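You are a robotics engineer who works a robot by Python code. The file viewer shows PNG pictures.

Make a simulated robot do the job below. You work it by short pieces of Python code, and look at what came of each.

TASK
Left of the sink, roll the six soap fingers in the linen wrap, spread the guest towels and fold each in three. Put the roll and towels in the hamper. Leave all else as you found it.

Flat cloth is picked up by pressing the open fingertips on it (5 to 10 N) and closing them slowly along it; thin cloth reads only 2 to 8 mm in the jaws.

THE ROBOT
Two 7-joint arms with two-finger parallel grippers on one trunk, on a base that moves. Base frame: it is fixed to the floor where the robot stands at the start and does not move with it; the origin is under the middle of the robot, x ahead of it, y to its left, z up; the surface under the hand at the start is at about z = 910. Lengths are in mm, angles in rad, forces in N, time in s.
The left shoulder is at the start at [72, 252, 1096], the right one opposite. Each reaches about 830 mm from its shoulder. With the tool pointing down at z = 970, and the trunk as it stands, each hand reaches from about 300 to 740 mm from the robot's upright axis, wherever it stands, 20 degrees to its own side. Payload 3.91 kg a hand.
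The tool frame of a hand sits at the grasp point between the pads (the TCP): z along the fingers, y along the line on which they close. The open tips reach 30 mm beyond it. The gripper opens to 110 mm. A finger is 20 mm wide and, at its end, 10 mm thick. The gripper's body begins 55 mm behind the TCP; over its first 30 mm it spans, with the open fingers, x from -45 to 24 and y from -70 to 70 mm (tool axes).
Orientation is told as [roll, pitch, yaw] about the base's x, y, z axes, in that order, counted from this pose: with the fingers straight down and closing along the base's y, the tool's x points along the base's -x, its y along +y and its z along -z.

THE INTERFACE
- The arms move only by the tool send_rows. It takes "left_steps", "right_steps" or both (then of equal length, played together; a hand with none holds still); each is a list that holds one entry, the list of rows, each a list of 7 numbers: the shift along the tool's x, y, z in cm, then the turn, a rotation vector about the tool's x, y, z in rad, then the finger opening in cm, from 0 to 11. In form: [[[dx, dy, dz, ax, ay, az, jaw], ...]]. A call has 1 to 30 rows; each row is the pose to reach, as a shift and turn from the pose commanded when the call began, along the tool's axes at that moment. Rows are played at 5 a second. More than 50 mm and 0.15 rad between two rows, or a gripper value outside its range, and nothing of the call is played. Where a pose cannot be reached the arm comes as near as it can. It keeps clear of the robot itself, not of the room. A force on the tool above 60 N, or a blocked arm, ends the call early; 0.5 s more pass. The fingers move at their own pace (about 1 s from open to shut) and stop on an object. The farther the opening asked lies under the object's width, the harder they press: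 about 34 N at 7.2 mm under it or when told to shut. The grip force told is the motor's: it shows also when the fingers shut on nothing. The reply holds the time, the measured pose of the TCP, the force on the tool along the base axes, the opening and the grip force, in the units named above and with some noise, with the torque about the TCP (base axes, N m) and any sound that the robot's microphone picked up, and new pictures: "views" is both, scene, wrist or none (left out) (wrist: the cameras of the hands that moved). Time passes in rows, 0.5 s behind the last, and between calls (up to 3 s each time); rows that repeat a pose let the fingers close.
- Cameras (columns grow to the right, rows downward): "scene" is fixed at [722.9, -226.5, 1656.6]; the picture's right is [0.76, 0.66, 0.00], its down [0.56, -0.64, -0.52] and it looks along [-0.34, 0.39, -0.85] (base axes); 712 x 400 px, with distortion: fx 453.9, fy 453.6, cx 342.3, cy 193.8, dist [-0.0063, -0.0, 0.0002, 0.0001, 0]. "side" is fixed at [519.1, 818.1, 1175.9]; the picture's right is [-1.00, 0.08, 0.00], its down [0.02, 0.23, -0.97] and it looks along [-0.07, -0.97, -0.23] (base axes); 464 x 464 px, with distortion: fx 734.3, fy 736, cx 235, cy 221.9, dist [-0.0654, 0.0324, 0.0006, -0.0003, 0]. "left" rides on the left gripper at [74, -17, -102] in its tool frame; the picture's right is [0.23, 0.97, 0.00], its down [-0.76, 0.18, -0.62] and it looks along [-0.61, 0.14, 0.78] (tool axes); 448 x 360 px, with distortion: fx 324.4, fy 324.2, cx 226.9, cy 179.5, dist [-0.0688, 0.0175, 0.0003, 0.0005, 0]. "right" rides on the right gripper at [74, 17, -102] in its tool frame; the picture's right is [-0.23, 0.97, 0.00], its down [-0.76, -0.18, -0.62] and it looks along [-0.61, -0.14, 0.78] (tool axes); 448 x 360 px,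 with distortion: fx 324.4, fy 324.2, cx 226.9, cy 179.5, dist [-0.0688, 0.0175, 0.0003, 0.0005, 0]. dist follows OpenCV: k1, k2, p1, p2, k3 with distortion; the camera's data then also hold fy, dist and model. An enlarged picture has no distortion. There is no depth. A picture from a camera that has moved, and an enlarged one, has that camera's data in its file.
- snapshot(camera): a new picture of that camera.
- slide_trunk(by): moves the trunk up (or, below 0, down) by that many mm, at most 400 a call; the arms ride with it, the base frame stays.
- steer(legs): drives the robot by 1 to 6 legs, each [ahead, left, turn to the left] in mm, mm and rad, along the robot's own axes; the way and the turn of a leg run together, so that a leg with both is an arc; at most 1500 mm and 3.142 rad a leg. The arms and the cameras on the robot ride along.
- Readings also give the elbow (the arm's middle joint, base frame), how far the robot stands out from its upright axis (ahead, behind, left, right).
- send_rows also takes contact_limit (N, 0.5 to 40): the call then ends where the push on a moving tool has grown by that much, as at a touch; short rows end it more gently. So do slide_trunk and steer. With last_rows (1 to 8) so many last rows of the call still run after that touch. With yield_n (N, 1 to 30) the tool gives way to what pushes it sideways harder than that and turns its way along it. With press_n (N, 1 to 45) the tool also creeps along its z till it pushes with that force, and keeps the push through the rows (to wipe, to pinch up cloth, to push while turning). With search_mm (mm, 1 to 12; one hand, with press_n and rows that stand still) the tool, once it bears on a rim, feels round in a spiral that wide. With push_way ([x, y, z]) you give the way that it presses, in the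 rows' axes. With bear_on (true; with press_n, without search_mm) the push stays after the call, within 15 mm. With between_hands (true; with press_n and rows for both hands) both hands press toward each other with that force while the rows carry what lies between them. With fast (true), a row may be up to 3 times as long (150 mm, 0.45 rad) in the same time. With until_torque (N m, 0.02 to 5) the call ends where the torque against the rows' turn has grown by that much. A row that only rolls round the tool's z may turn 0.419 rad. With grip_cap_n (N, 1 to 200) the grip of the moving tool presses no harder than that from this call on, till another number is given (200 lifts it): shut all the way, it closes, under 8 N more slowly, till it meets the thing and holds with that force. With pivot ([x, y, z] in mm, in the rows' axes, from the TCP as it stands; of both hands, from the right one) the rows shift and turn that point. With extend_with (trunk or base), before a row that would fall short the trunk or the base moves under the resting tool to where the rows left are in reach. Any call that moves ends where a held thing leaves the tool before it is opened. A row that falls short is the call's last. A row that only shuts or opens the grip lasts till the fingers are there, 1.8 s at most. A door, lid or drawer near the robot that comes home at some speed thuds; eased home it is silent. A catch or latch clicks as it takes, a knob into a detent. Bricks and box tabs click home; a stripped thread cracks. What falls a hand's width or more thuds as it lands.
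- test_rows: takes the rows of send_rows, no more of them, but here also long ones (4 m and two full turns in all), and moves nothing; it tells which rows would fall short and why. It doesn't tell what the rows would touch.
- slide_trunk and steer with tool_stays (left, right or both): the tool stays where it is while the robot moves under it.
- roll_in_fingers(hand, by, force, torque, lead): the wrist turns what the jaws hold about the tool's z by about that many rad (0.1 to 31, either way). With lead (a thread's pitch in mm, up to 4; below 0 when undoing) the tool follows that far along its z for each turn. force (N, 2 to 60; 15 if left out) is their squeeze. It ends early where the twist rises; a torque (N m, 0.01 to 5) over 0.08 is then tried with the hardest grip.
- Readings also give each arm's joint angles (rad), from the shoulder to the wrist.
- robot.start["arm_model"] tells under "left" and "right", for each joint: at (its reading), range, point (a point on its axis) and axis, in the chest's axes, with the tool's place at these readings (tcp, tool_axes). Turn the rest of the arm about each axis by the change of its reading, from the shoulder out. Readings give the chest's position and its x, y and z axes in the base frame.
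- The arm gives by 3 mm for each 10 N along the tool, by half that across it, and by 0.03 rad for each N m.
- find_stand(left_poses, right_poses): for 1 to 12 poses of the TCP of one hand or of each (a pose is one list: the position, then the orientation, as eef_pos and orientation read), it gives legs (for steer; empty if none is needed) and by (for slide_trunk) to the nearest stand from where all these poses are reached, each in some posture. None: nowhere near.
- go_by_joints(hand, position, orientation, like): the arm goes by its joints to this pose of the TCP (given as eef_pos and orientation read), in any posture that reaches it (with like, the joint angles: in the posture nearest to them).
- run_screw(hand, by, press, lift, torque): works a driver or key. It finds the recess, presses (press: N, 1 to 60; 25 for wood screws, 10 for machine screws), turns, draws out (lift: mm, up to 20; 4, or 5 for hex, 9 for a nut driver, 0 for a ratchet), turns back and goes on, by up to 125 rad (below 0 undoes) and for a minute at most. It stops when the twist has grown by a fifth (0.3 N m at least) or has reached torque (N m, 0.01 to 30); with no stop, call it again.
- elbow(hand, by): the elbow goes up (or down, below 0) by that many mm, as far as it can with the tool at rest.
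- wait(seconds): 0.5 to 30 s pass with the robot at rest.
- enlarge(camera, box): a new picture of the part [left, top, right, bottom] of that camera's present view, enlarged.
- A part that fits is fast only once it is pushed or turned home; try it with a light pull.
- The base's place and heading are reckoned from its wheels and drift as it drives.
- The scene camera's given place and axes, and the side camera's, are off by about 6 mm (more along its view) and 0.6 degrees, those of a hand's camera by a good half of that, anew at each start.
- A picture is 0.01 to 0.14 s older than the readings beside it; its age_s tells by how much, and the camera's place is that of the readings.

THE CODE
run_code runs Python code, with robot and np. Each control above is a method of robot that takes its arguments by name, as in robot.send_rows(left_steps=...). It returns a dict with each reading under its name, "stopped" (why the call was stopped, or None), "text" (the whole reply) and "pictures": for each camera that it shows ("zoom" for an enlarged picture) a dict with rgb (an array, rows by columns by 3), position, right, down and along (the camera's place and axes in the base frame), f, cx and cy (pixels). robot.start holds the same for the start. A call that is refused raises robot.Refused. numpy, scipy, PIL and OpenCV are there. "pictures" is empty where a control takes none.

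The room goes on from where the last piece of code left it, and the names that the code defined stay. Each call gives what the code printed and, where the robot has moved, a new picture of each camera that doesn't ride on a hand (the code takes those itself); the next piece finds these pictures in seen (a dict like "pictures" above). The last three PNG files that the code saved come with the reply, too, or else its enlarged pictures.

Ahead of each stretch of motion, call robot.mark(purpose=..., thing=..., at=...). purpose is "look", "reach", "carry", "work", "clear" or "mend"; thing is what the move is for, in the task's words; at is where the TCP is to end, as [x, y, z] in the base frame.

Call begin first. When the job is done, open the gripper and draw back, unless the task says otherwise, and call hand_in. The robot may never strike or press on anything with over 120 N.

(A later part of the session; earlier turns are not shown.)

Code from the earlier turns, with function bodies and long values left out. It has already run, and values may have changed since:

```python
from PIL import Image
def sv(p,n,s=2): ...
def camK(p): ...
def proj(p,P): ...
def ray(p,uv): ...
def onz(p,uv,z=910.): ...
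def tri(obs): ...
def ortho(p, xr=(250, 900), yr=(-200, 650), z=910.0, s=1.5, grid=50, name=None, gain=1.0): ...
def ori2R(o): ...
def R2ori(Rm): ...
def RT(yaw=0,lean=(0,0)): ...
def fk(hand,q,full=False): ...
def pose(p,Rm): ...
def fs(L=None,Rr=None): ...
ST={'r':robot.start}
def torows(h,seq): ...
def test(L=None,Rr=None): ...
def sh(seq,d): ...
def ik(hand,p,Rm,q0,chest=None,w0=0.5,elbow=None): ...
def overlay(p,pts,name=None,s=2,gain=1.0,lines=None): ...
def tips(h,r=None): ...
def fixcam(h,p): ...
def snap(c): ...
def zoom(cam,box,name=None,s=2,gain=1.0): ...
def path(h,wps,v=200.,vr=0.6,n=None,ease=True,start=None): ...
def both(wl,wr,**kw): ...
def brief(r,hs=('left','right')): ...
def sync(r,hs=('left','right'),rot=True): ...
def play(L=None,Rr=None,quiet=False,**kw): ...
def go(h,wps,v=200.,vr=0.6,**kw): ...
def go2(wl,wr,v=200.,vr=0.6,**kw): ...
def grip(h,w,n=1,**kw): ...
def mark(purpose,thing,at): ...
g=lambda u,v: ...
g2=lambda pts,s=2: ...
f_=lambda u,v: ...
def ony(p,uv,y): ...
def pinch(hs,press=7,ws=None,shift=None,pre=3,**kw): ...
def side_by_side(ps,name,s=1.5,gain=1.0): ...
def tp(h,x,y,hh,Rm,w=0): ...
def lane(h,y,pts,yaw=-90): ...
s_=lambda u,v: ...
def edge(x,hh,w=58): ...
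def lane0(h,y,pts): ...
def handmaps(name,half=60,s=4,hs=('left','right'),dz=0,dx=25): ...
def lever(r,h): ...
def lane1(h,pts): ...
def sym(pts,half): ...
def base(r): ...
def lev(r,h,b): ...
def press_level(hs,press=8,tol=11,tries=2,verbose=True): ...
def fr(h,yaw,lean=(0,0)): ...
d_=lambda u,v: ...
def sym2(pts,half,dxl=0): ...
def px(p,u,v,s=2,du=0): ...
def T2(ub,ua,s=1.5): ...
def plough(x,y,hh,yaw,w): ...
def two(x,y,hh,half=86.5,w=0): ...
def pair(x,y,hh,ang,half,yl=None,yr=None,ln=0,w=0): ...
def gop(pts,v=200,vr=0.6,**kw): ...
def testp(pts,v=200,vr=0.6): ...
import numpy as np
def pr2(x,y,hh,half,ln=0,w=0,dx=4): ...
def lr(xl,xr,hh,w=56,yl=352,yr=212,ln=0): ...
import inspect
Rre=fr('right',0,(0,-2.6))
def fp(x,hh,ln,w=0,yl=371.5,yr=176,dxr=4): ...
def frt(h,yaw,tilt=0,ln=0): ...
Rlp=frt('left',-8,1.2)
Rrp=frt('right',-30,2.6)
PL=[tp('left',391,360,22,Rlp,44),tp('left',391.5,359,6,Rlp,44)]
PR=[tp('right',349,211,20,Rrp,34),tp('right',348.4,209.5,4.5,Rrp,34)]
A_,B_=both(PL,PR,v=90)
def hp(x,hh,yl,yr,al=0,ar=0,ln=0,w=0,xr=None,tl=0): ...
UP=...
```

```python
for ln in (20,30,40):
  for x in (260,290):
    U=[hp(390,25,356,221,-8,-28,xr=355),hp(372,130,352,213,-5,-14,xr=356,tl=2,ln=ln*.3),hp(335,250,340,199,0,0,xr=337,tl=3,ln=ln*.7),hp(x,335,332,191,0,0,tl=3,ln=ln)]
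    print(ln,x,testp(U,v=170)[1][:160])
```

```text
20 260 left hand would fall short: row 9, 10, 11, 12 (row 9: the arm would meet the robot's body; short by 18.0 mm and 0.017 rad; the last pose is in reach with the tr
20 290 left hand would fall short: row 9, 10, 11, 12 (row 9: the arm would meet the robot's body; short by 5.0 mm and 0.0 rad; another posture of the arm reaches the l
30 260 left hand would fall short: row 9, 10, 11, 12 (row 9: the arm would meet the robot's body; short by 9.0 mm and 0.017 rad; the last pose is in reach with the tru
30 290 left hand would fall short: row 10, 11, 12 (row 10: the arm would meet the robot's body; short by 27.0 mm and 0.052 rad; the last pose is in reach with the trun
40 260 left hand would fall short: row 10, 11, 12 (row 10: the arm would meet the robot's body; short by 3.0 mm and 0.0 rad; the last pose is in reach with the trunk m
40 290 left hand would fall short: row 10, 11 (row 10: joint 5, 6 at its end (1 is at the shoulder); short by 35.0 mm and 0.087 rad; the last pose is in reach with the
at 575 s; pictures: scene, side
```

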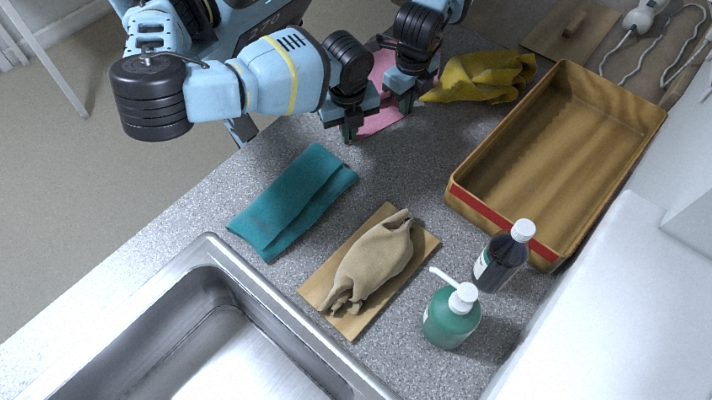

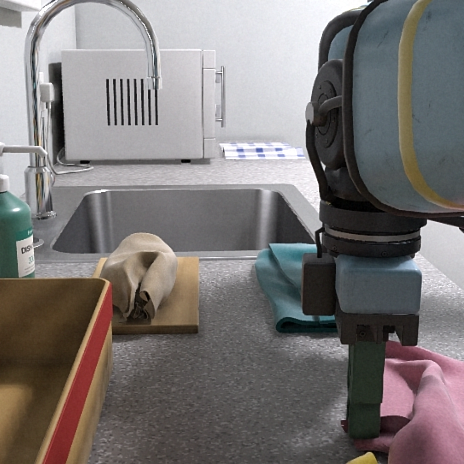

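```python
U=[hp(390,25,356,221,-8,-28,xr=355),hp(366,100,350,212,-5,-14,xr=350,tl=2),hp(325,188,334,193,0,0,tl=3)]
print(testp(U,v=150))
mark('work','pink guest towel',U[-1][0][0]+[0,0,150])
gop(U,v=150)
if ST['r']['left_width']>2 and ST['r']['right_width']>2:
    r=robot.slide_trunk(by=150); sync(r,rot=False); brief(r); print(r['text'][-330:])
z=zoom('scene',[250,0,500,170],'z.png',2,1.3)
pl=snap('left');pr=snap('right')
Image.fromarray(np.clip(np.hstack([pl['rgb'],pr['rgb']])*1.0,0,255).astype(np.uint8)).resize((1792,720),Image.LANCZOS).save('r.png')
```

```text
(8, 'every row is in reach')
left p [324.9, 335.8, 1124.8] o [-0.031, -0.002, -0.003] F [0.6, -0.5, -0.6] w 4.3 g 21.2 q [2.63, 0.2, -1.51, 1.64, 2.1, -1.66, 1.49]
right p [330.9, 190.4, 1129.3] o [0.047, -0.002, 0.0] F [0.4, 0.4, -0.3] w 4.3 g 21.0 q [2.71, 0.72, -1.61, 1.92, -1.0, 1.71, -1.9]
TEXT ["left joints allow a turn about the tool's z of: [4.538, -1.571]", "right joints allow a turn about the tool's z of: [4.887, -1.222]"]
left p [327.3, 336.7, 1271.7] o [-0.031, -0.004, 0.001] F [0.4, -0.6, -0.4] w 4.3 g 21.0 q [1.94, 0.11, -1.23, 1.43, 1.76, -1.92, 1.4]
right p [333.4, 190.6, 1276.5] o [0.052, -0.002, 0.002] F [0.2, 0.4, 0.0] w 4.3 g 20.9 q [1.88, 0.59, -1.15, 1.71, -1.32, 2.0, -1.93]
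 -1.152, 1.707, -1.318, 2.004, -1.929]
right_elbow: [209.0, -60.0, 1318.1]
trunk travel left (down, up): [-509.0, 5.0]
robot x, y, heading: [-84.1, 350.1, -0.004]
stands out: [460.0, 280.0, 340.0, 490.0]
chest position: [-94.9, 354.2, 1259.2]
chest axes: [[0.9897, -0.0015, -0.1428], [0.0015, 1.0, 0.0], [0.1428, -0.0003, 0.9897]]
at 584 s; pictures: scene, side, z.png, r.png
```

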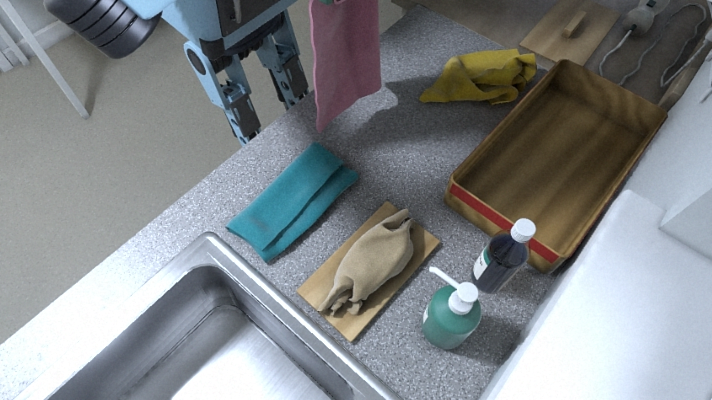

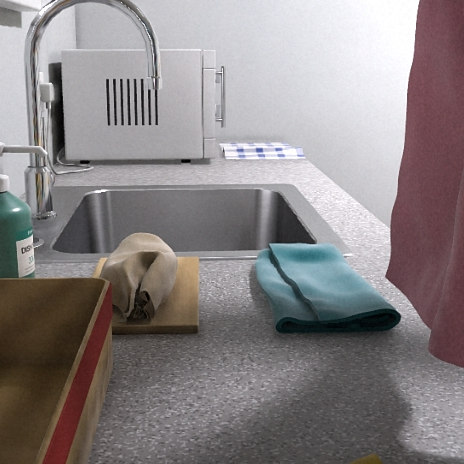

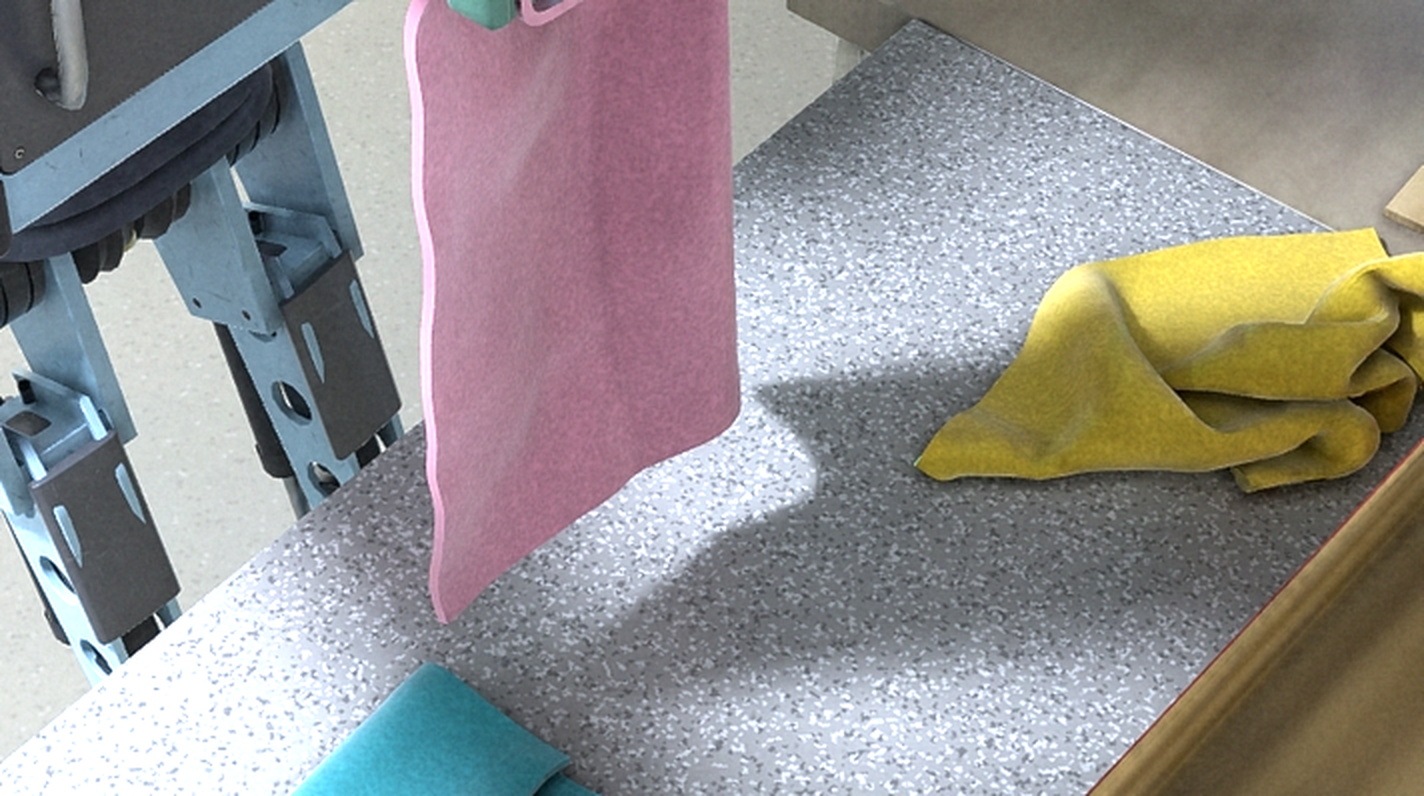

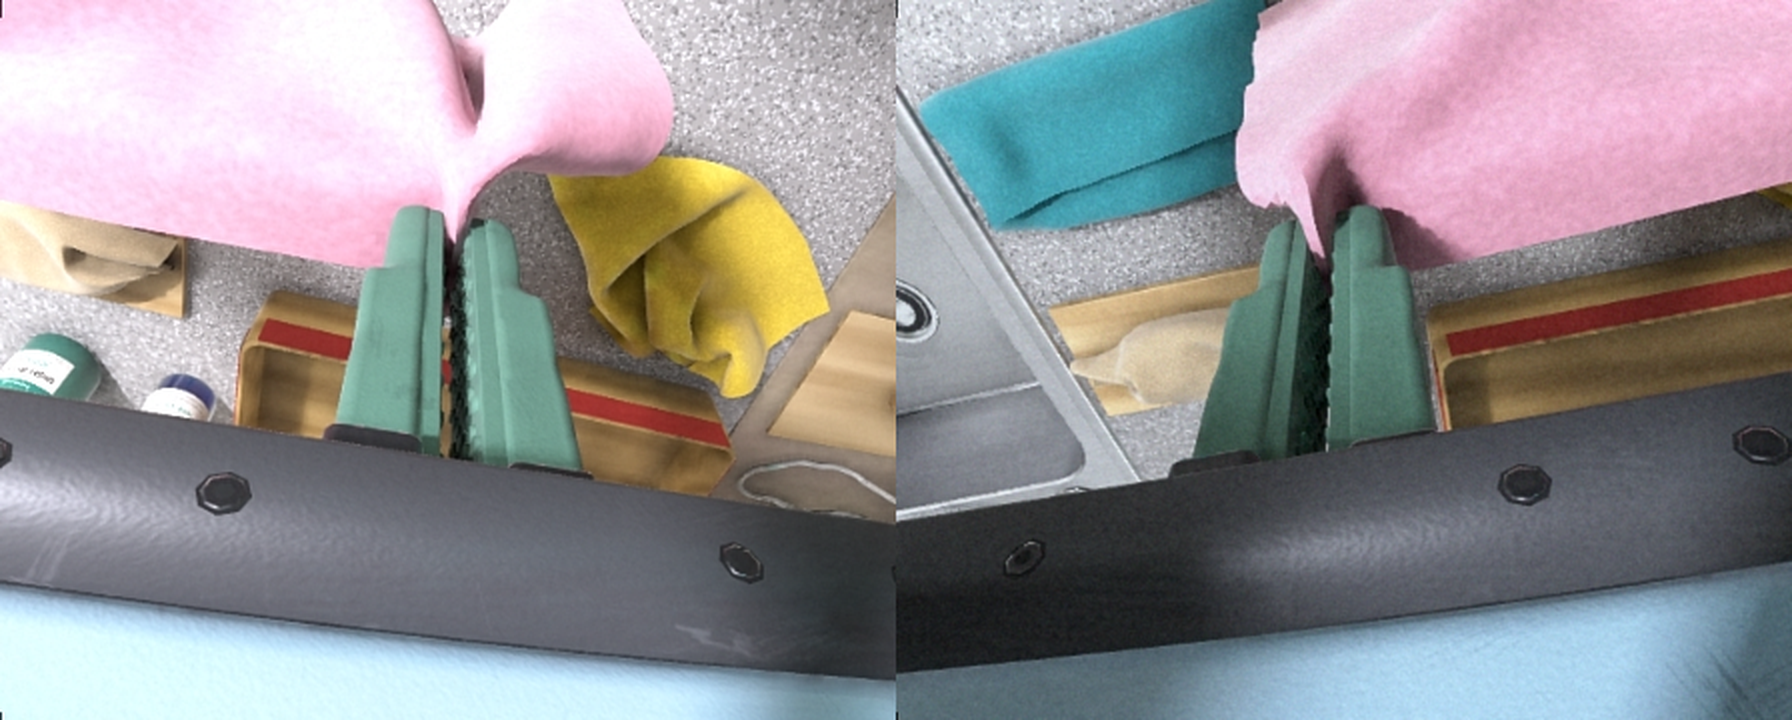

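```python
z=zoom('side',[300,0,464,400],'s.png',2,1.6)
z2=zoom('left',[180,0,380,130],'l.png',2,0.9)
DN=[hp(262,330,335,193,tl=3),hp(258,285,335,193,tl=3),hp(300,235,335,193,tl=3),hp(385,150,335,193,tl=3),hp(465,70,335,193,tl=3),hp(512,22,335,193,tl=3),hp(524,5,335,193,tl=3)]
print(testp(DN,v=150))
ps=snap('scene'); pd=snap('side')
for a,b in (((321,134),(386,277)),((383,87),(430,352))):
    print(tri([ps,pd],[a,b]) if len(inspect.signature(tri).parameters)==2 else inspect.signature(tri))
```

```text
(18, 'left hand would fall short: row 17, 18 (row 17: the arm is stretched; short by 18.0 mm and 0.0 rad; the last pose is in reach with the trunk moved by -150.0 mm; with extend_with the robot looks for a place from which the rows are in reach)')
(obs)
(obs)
at 587 s; pictures: scene, side, s.png, l.png
```

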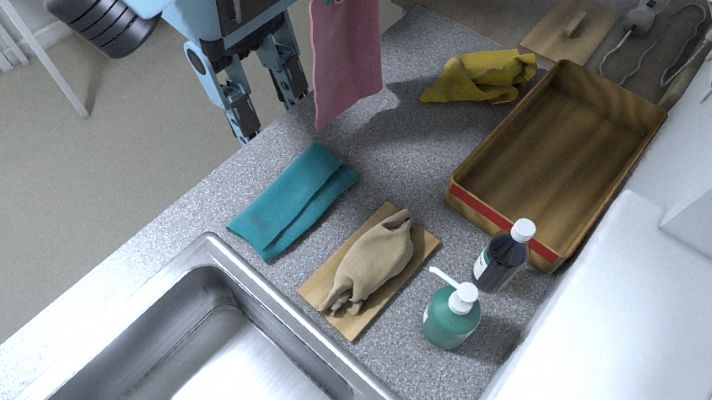

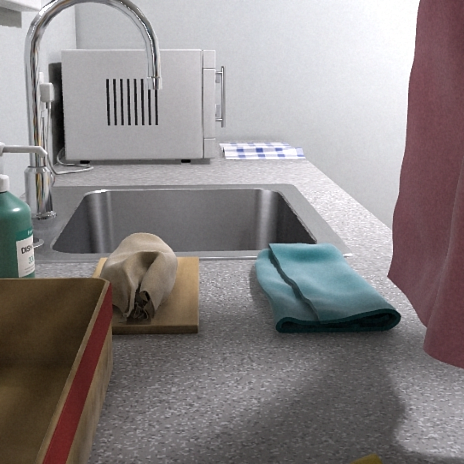

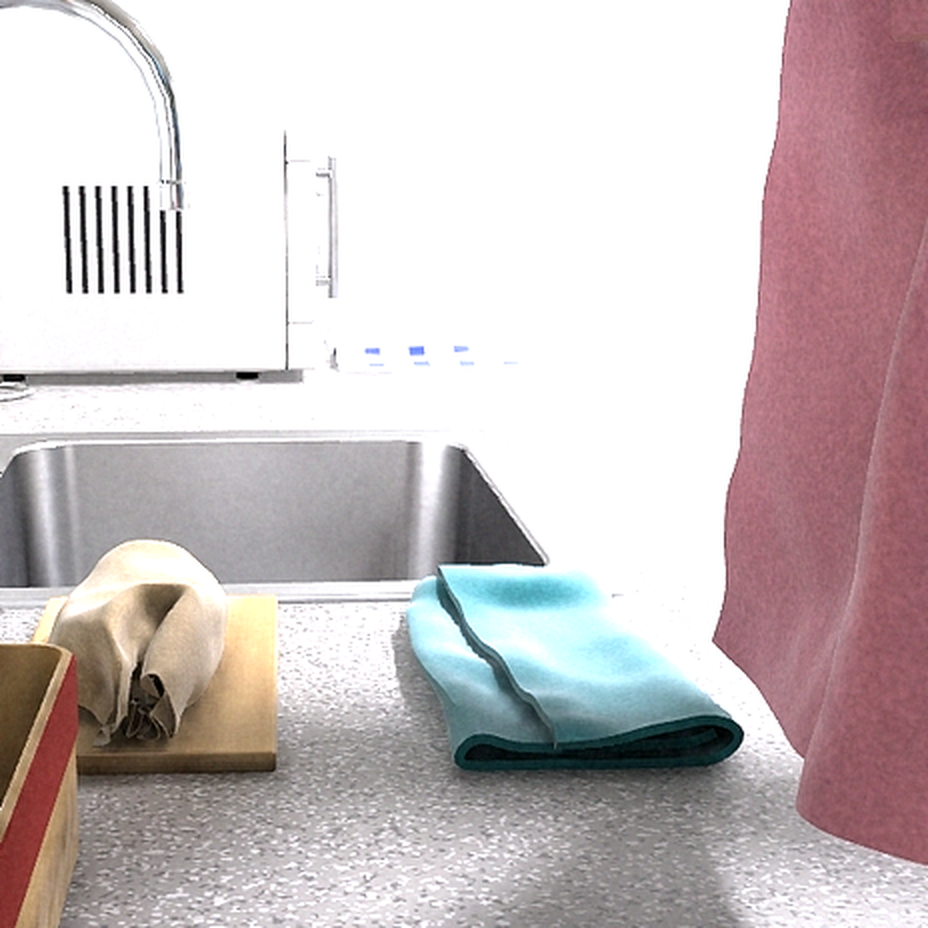

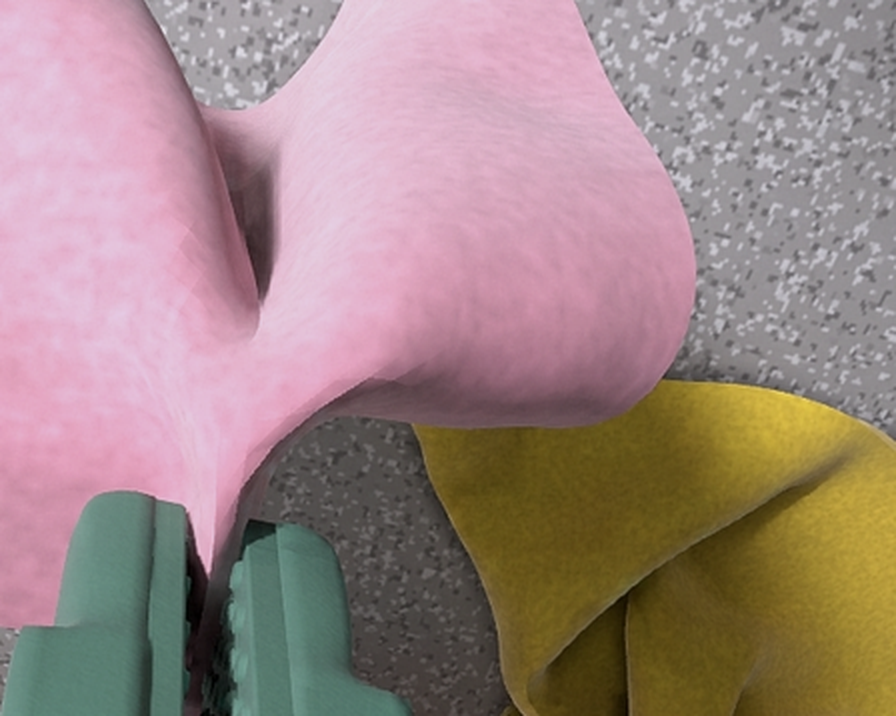

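```python
DN=[hp(262,334,336,194,tl=3),hp(243,305,336,194,tl=3),hp(262,255,336,194,tl=3),hp(315,205,336,194,tl=3),hp(385,145,336,194,tl=3)]
print(testp(DN,v=150))
mark('work','pink guest towel',DN[-1][0][0])
gop(DN,v=150)
z=zoom('scene',[250,0,500,170],'z.png',2,1.3)
pl=snap('left');pr=snap('right')
Image.fromarray(np.clip(np.hstack([pl['rgb'],pr['rgb']])*1.0,0,255).astype(np.uint8)).resize((1792,720),Image.LANCZOS).save('r.png')
```

```text
(12, 'every row is in reach')
left p [383.4, 336.7, 1087.7] o [-0.031, -0.002, -0.002] F [0.2, 0.2, -0.5] w 4.3 g 21.1 q [1.78, 0.15, -1.59, 1.4, 1.64, -1.54, 1.25]
right p [389.0, 193.9, 1092.2] o [0.047, 0.0, -0.002] F [0.4, -0.6, -0.1] w 4.3 g 21.4 q [1.77, 0.62, -1.57, 1.67, -1.5, 1.56, -2.09]
TEXT ["left joints allow a turn about the tool's z of: [4.189, -1.745]", "right joints allow a turn about the tool's z of: [5.061, -0.873]"]
at 590 s; pictures: scene, side, z.png, r.png
```

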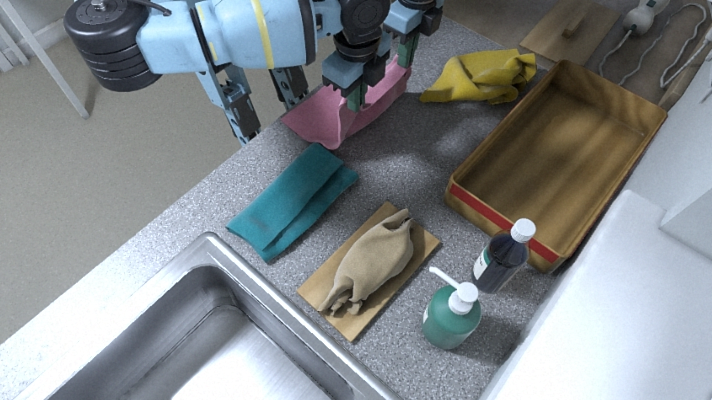

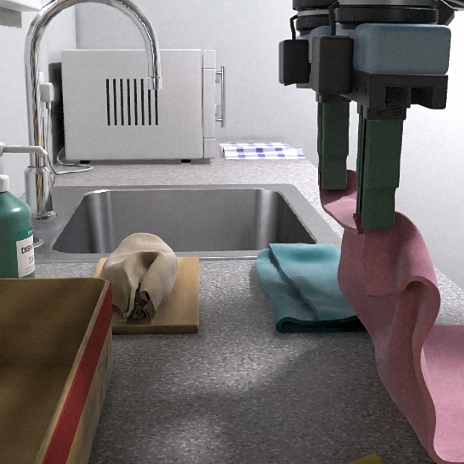

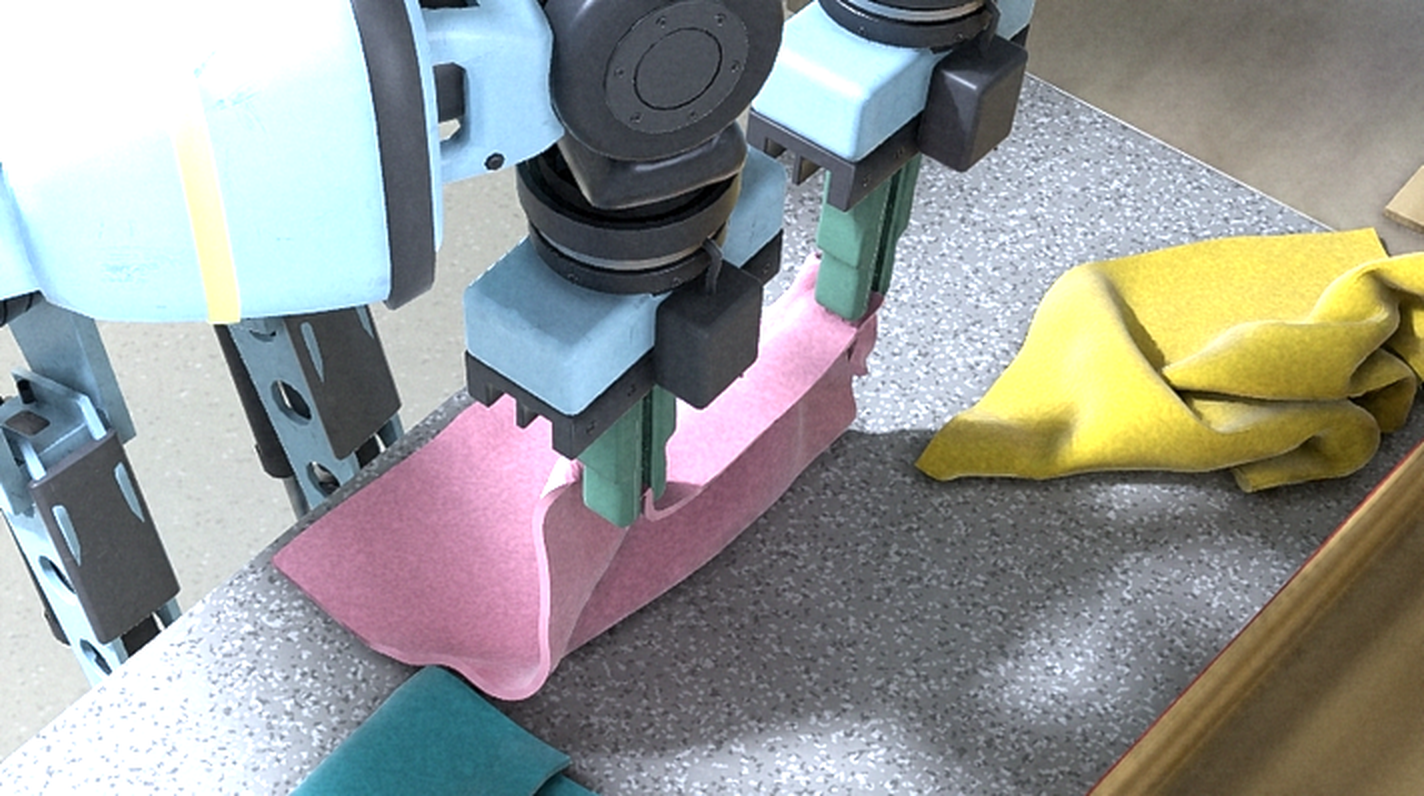

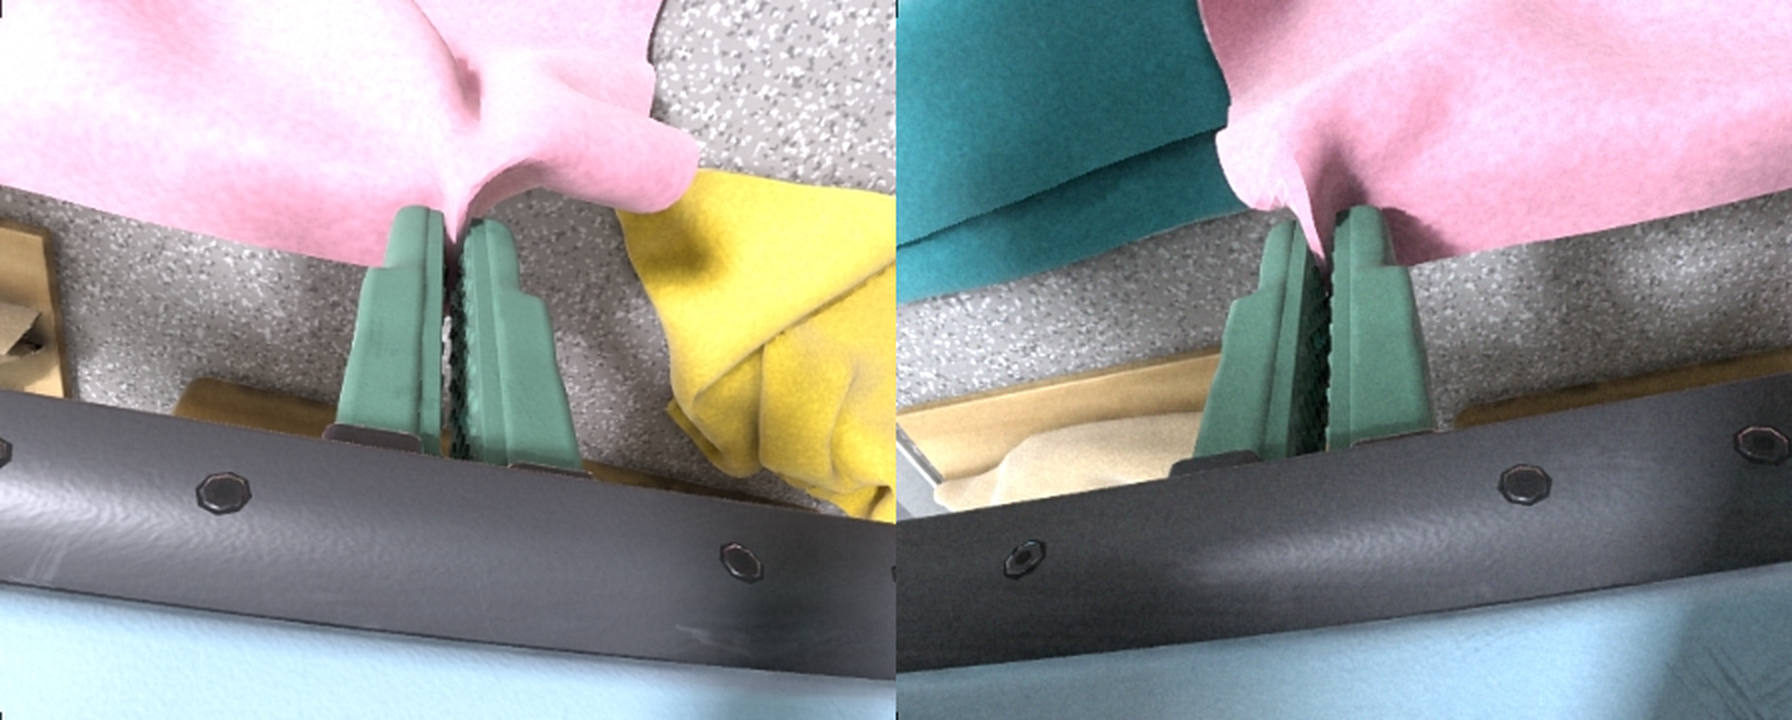

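```python
DN=[hp(440,100,354,212,tl=3),hp(488,58,364,222,tl=3),hp(516,26,356,214,tl=3),hp(529,6,344,202,tl=3)]
mark('work','pink guest towel',DN[-1][0][0])
r=gop(DN,v=110,extend_with='trunk'); print(r['text'][-330:])
z=zoom('scene',[270,30,500,190],'z.png',2,1.3)
pl=snap('left');pr=snap('right')
Image.fromarray(np.clip(np.hstack([pl['rgb'],pr['rgb']])*1.0,0,255).astype(np.uint8)).resize((1792,720),Image.LANCZOS).save('r.png')
z=zoom('side',[150,250,464,464],'s.png',2,1.3)
```

```text
left p [527.8, 344.6, 949.2] o [-0.033, 0.0, -0.002] F [0.3, 0.4, -0.1] w 4.3 g 20.9 q [2.13, 0.01, -1.49, 0.94, 1.57, -1.64, 0.93]
right p [533.3, 202.1, 953.0] o [0.047, -0.002, 0.002] F [0.4, -0.2, 0.0] w 4.3 g 21.4 q [2.12, 0.43, -1.48, 1.24, -1.55, 1.65, -2.32]
TEXT ["left joints allow a turn about the tool's z of: [3.84, -2.094]", "right joints allow a turn about the tool's z of: [5.236, -0.524]", 'moved under the tool (ahead, left, up): [0.0, 0.0, -150.0]']
.236, -0.524]
moved under the tool (ahead, left, up): [0.0, 0.0, -150.0]
trunk travel left (down, up): [-359.0, 155.0]
robot x, y, heading: [-84.3, 350.2, -0.004]
stands out: [670.0, 300.0, 310.0, 430.0]
chest position: [-29.5, 354.2, 1106.9]
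chest axes: [[0.8661, -0.0014, -0.4999], [0.0016, 1.0, 0.0], [0.4999, -0.0008, 0.8661]]
at 598 s; pictures: scene, side, z.png, r.png, s.png
```

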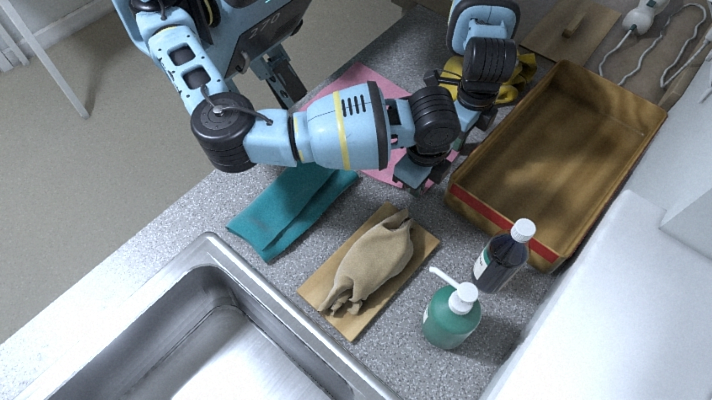

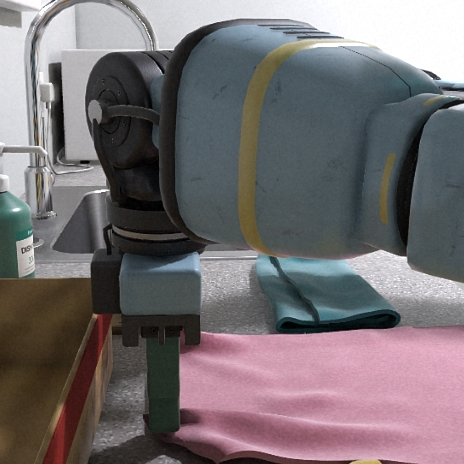

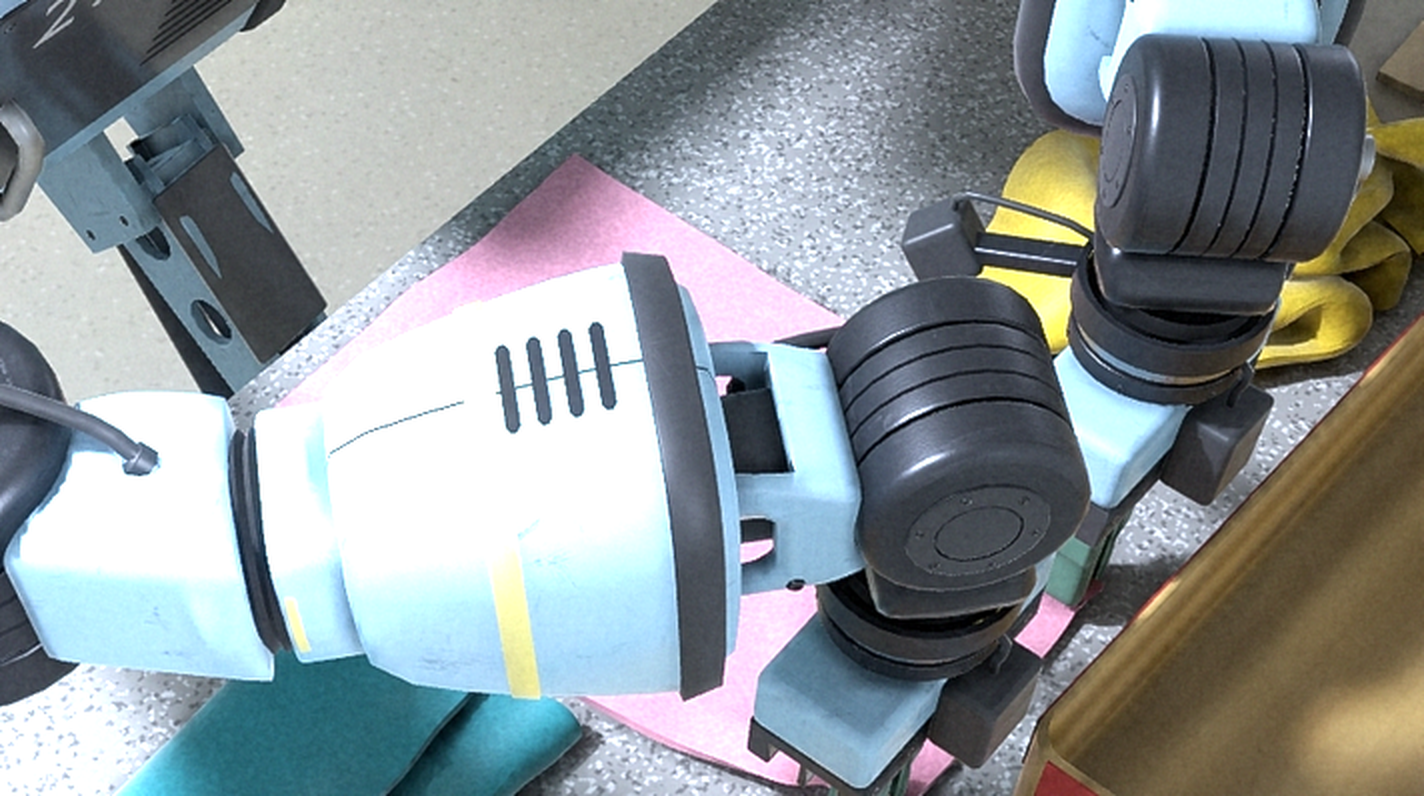

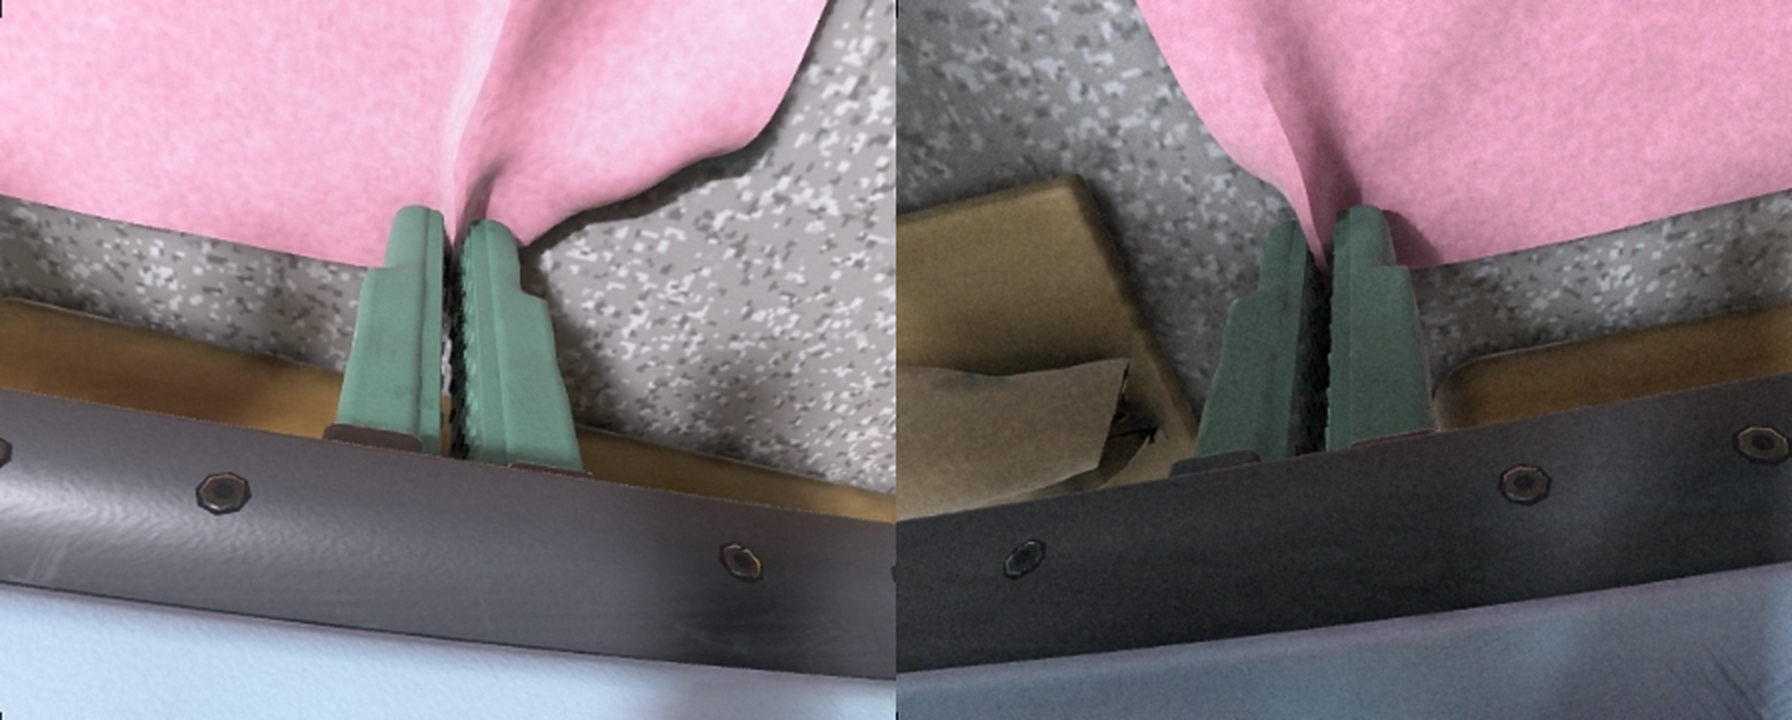

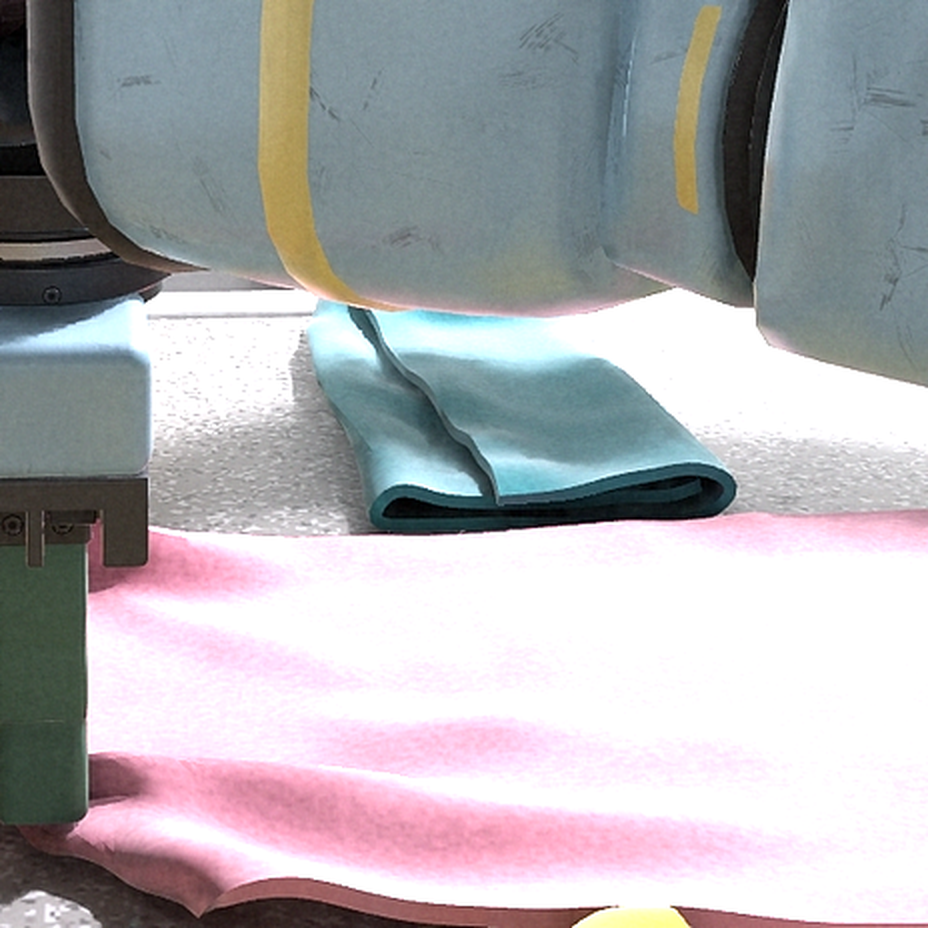

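```python
Q_=[hp(529,4,361,187,tl=1.5,w=38),hp(528,10,367,182,tl=1.5,w=44),hp(522,34,398,188,tl=2.6,w=34)]
mark('clear','pink guest towel',Q_[-1][0][0])
r=gop(Q_,v=70)
o=handmaps('hm.png',half=60,s=5,dx=-10,dz=3)
z=zoom('scene',[270,30,500,190],'z.png',2,1.3)
z=zoom('side',[100,250,464,464],'s.png',2,1.0)
print(tips('left'),tips('right'))
```

```text
left p [520.5, 398.8, 977.3] o [-0.023, -0.007, 0.0] F [0.4, 0.0, -0.8] w 35.5 g 0.0 q [2.19, 0.18, -1.48, 1.13, 1.62, -1.68, 0.96]
right p [526.6, 188.7, 980.8] o [0.044, 0.003, 0.0] F [0.4, -0.4, 0.0] w 33.1 g 0.1 q [2.17, 0.46, -1.45, 1.28, -1.52, 1.7, -2.32]
TEXT ["left joints allow a turn about the tool's z of: [3.84, -2.094]", "right joints allow a turn about the tool's z of: [5.236, -0.698]"]
[[510.71 415.86 946.83]
 [510.71 380.36 947.65]
 [530.71 415.86 946.97]
 [530.71 380.36 947.79]] [[516.51 206.55 951.59]
 [516.51 173.49 950.13]
 [536.51 206.55 951.53]
 [536.51 173.49 950.07]]
at 600 s; pictures: scene, side, hm.png, z.png, s.png
```

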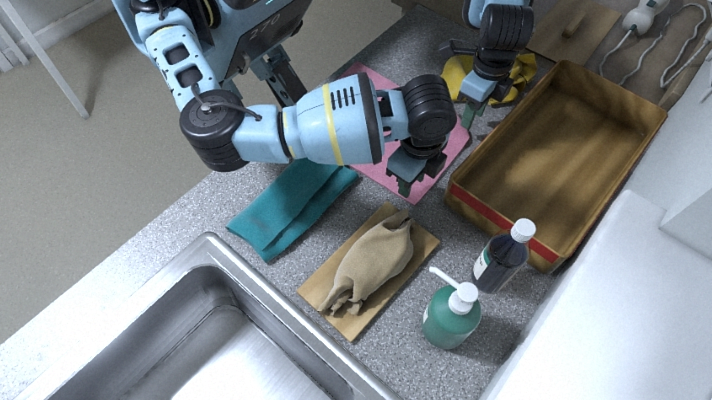

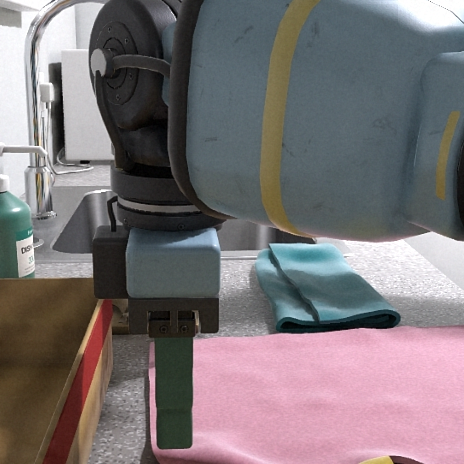

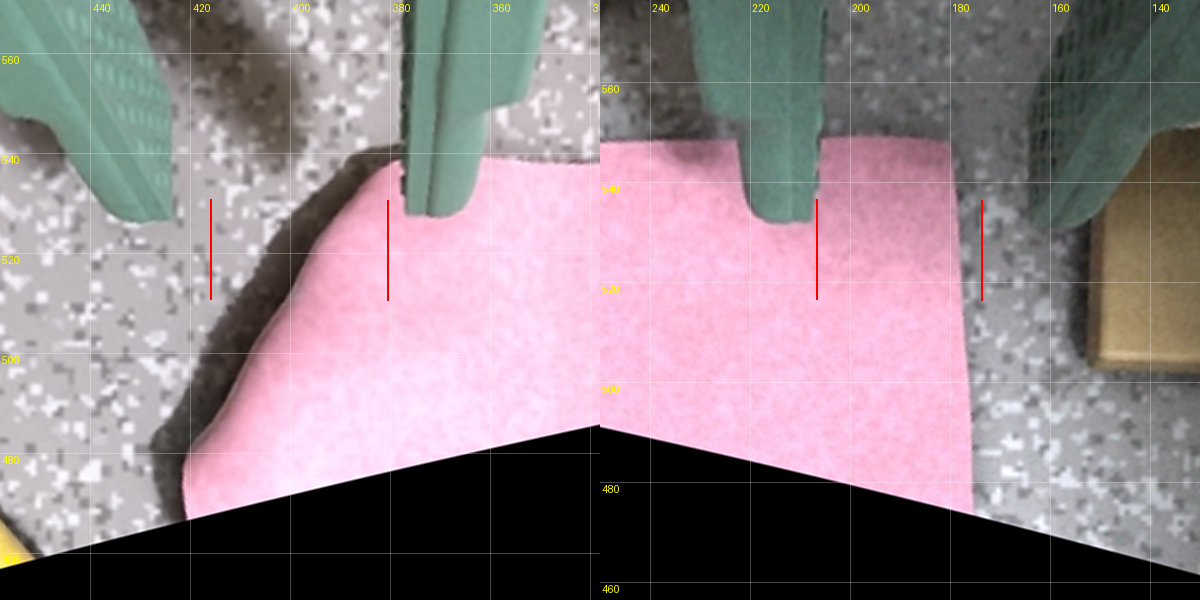

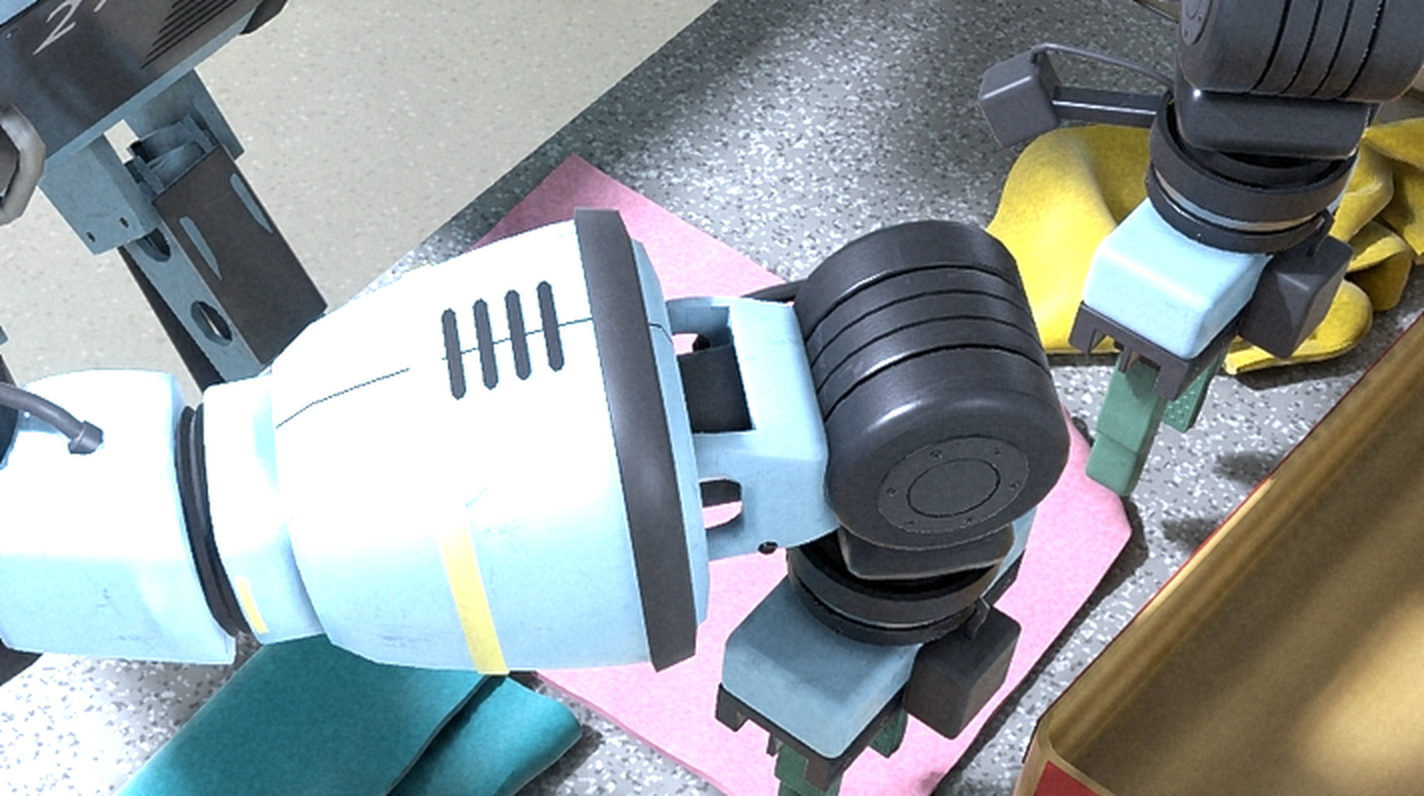

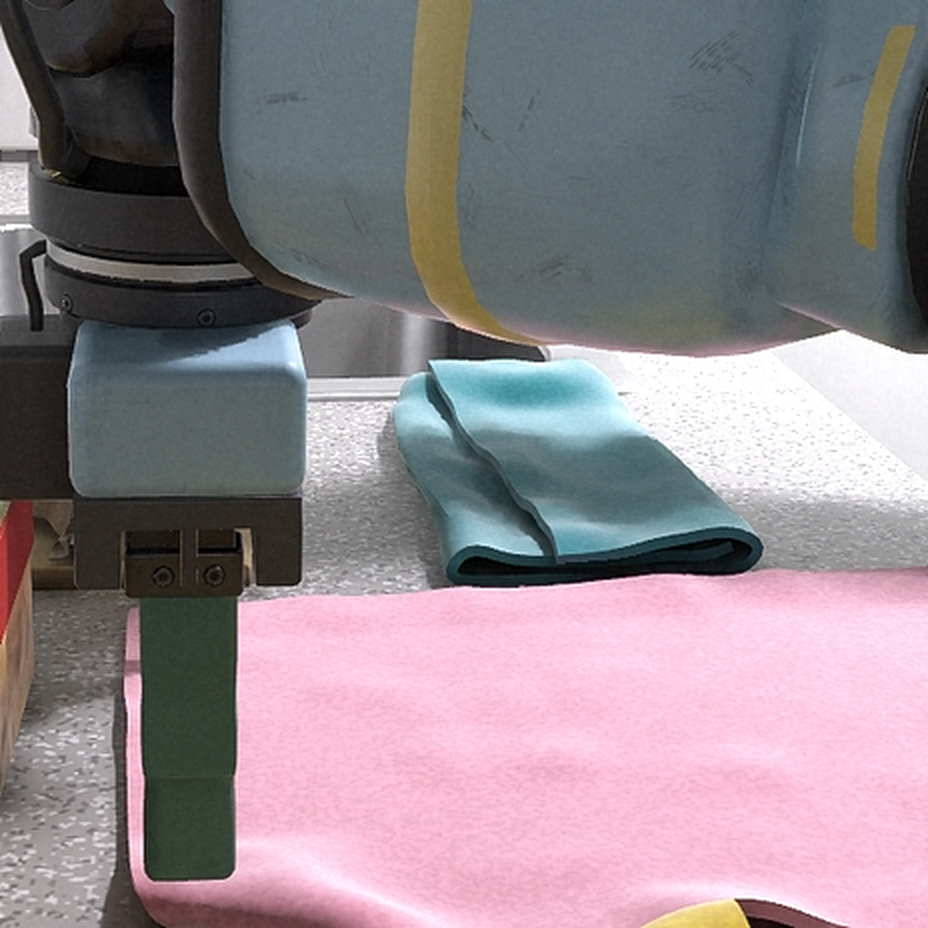

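```python
z=zoom('scene',[270,30,500,190],'z.png',2,1.3)
for u,v in ((575,155),(1131,530),(470,245),(790,280)): print(np.round(onz(z,(u/2,v/2),914)[0],1))
ps=snap('scene'); print(np.round(onz(ps,(414,204),914)[0],1))
def arc1(x0l,x0r,yl,yr,lnmax=54,trav=161,wl=0,wr=0):
    out=[]
    for d,hh,f,k in ((3,22,.06,0),(24,62,.26,.5),(64,92,.52,1),(112,90,.78,1),(trav-14,72,.93,1),(trav,56,1,1)):
        out.append(hp(x0l-d,hh,yl+wl*k,yr-wr*k,xr=x0r-d,ln=-lnmax*f))
    return out
for lm in (54,48,42):
    print(lm,testp([hp(530,5,352,203,xr=542)]+arc1(530,542,352,203,lm),v=130,vr=0.55))
```

```text
[214.1 414.  914. ]
[534.1 394.7 914. ]
[215.5 337.5 914. ]
[339.3 415.8 914. ]
[542.9 187.9 914. ]
54 (13, 'right hand would fall short: row 12, 13 (row 12: joint 4 at its end (1 is at the shoulder); short by 9.0 mm and 0.035 rad; the last pose is in reach with the trunk moved by 100.0 mm; with extend_with the robot looks for a place from which the rows are in reach)')
48 (13, 'right hand would fall short: row 13 (row 13: joint 4 at its end (1 is at the shoulder); short by 6.0 mm and 0.017 rad; the last pose is in reach with the trunk moved by 50.0 mm; with extend_with the robot looks for a place from which the rows are in reach)')
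42 (13, 'every row is in reach')
at 600 s; pictures: scene, side, z.png
```

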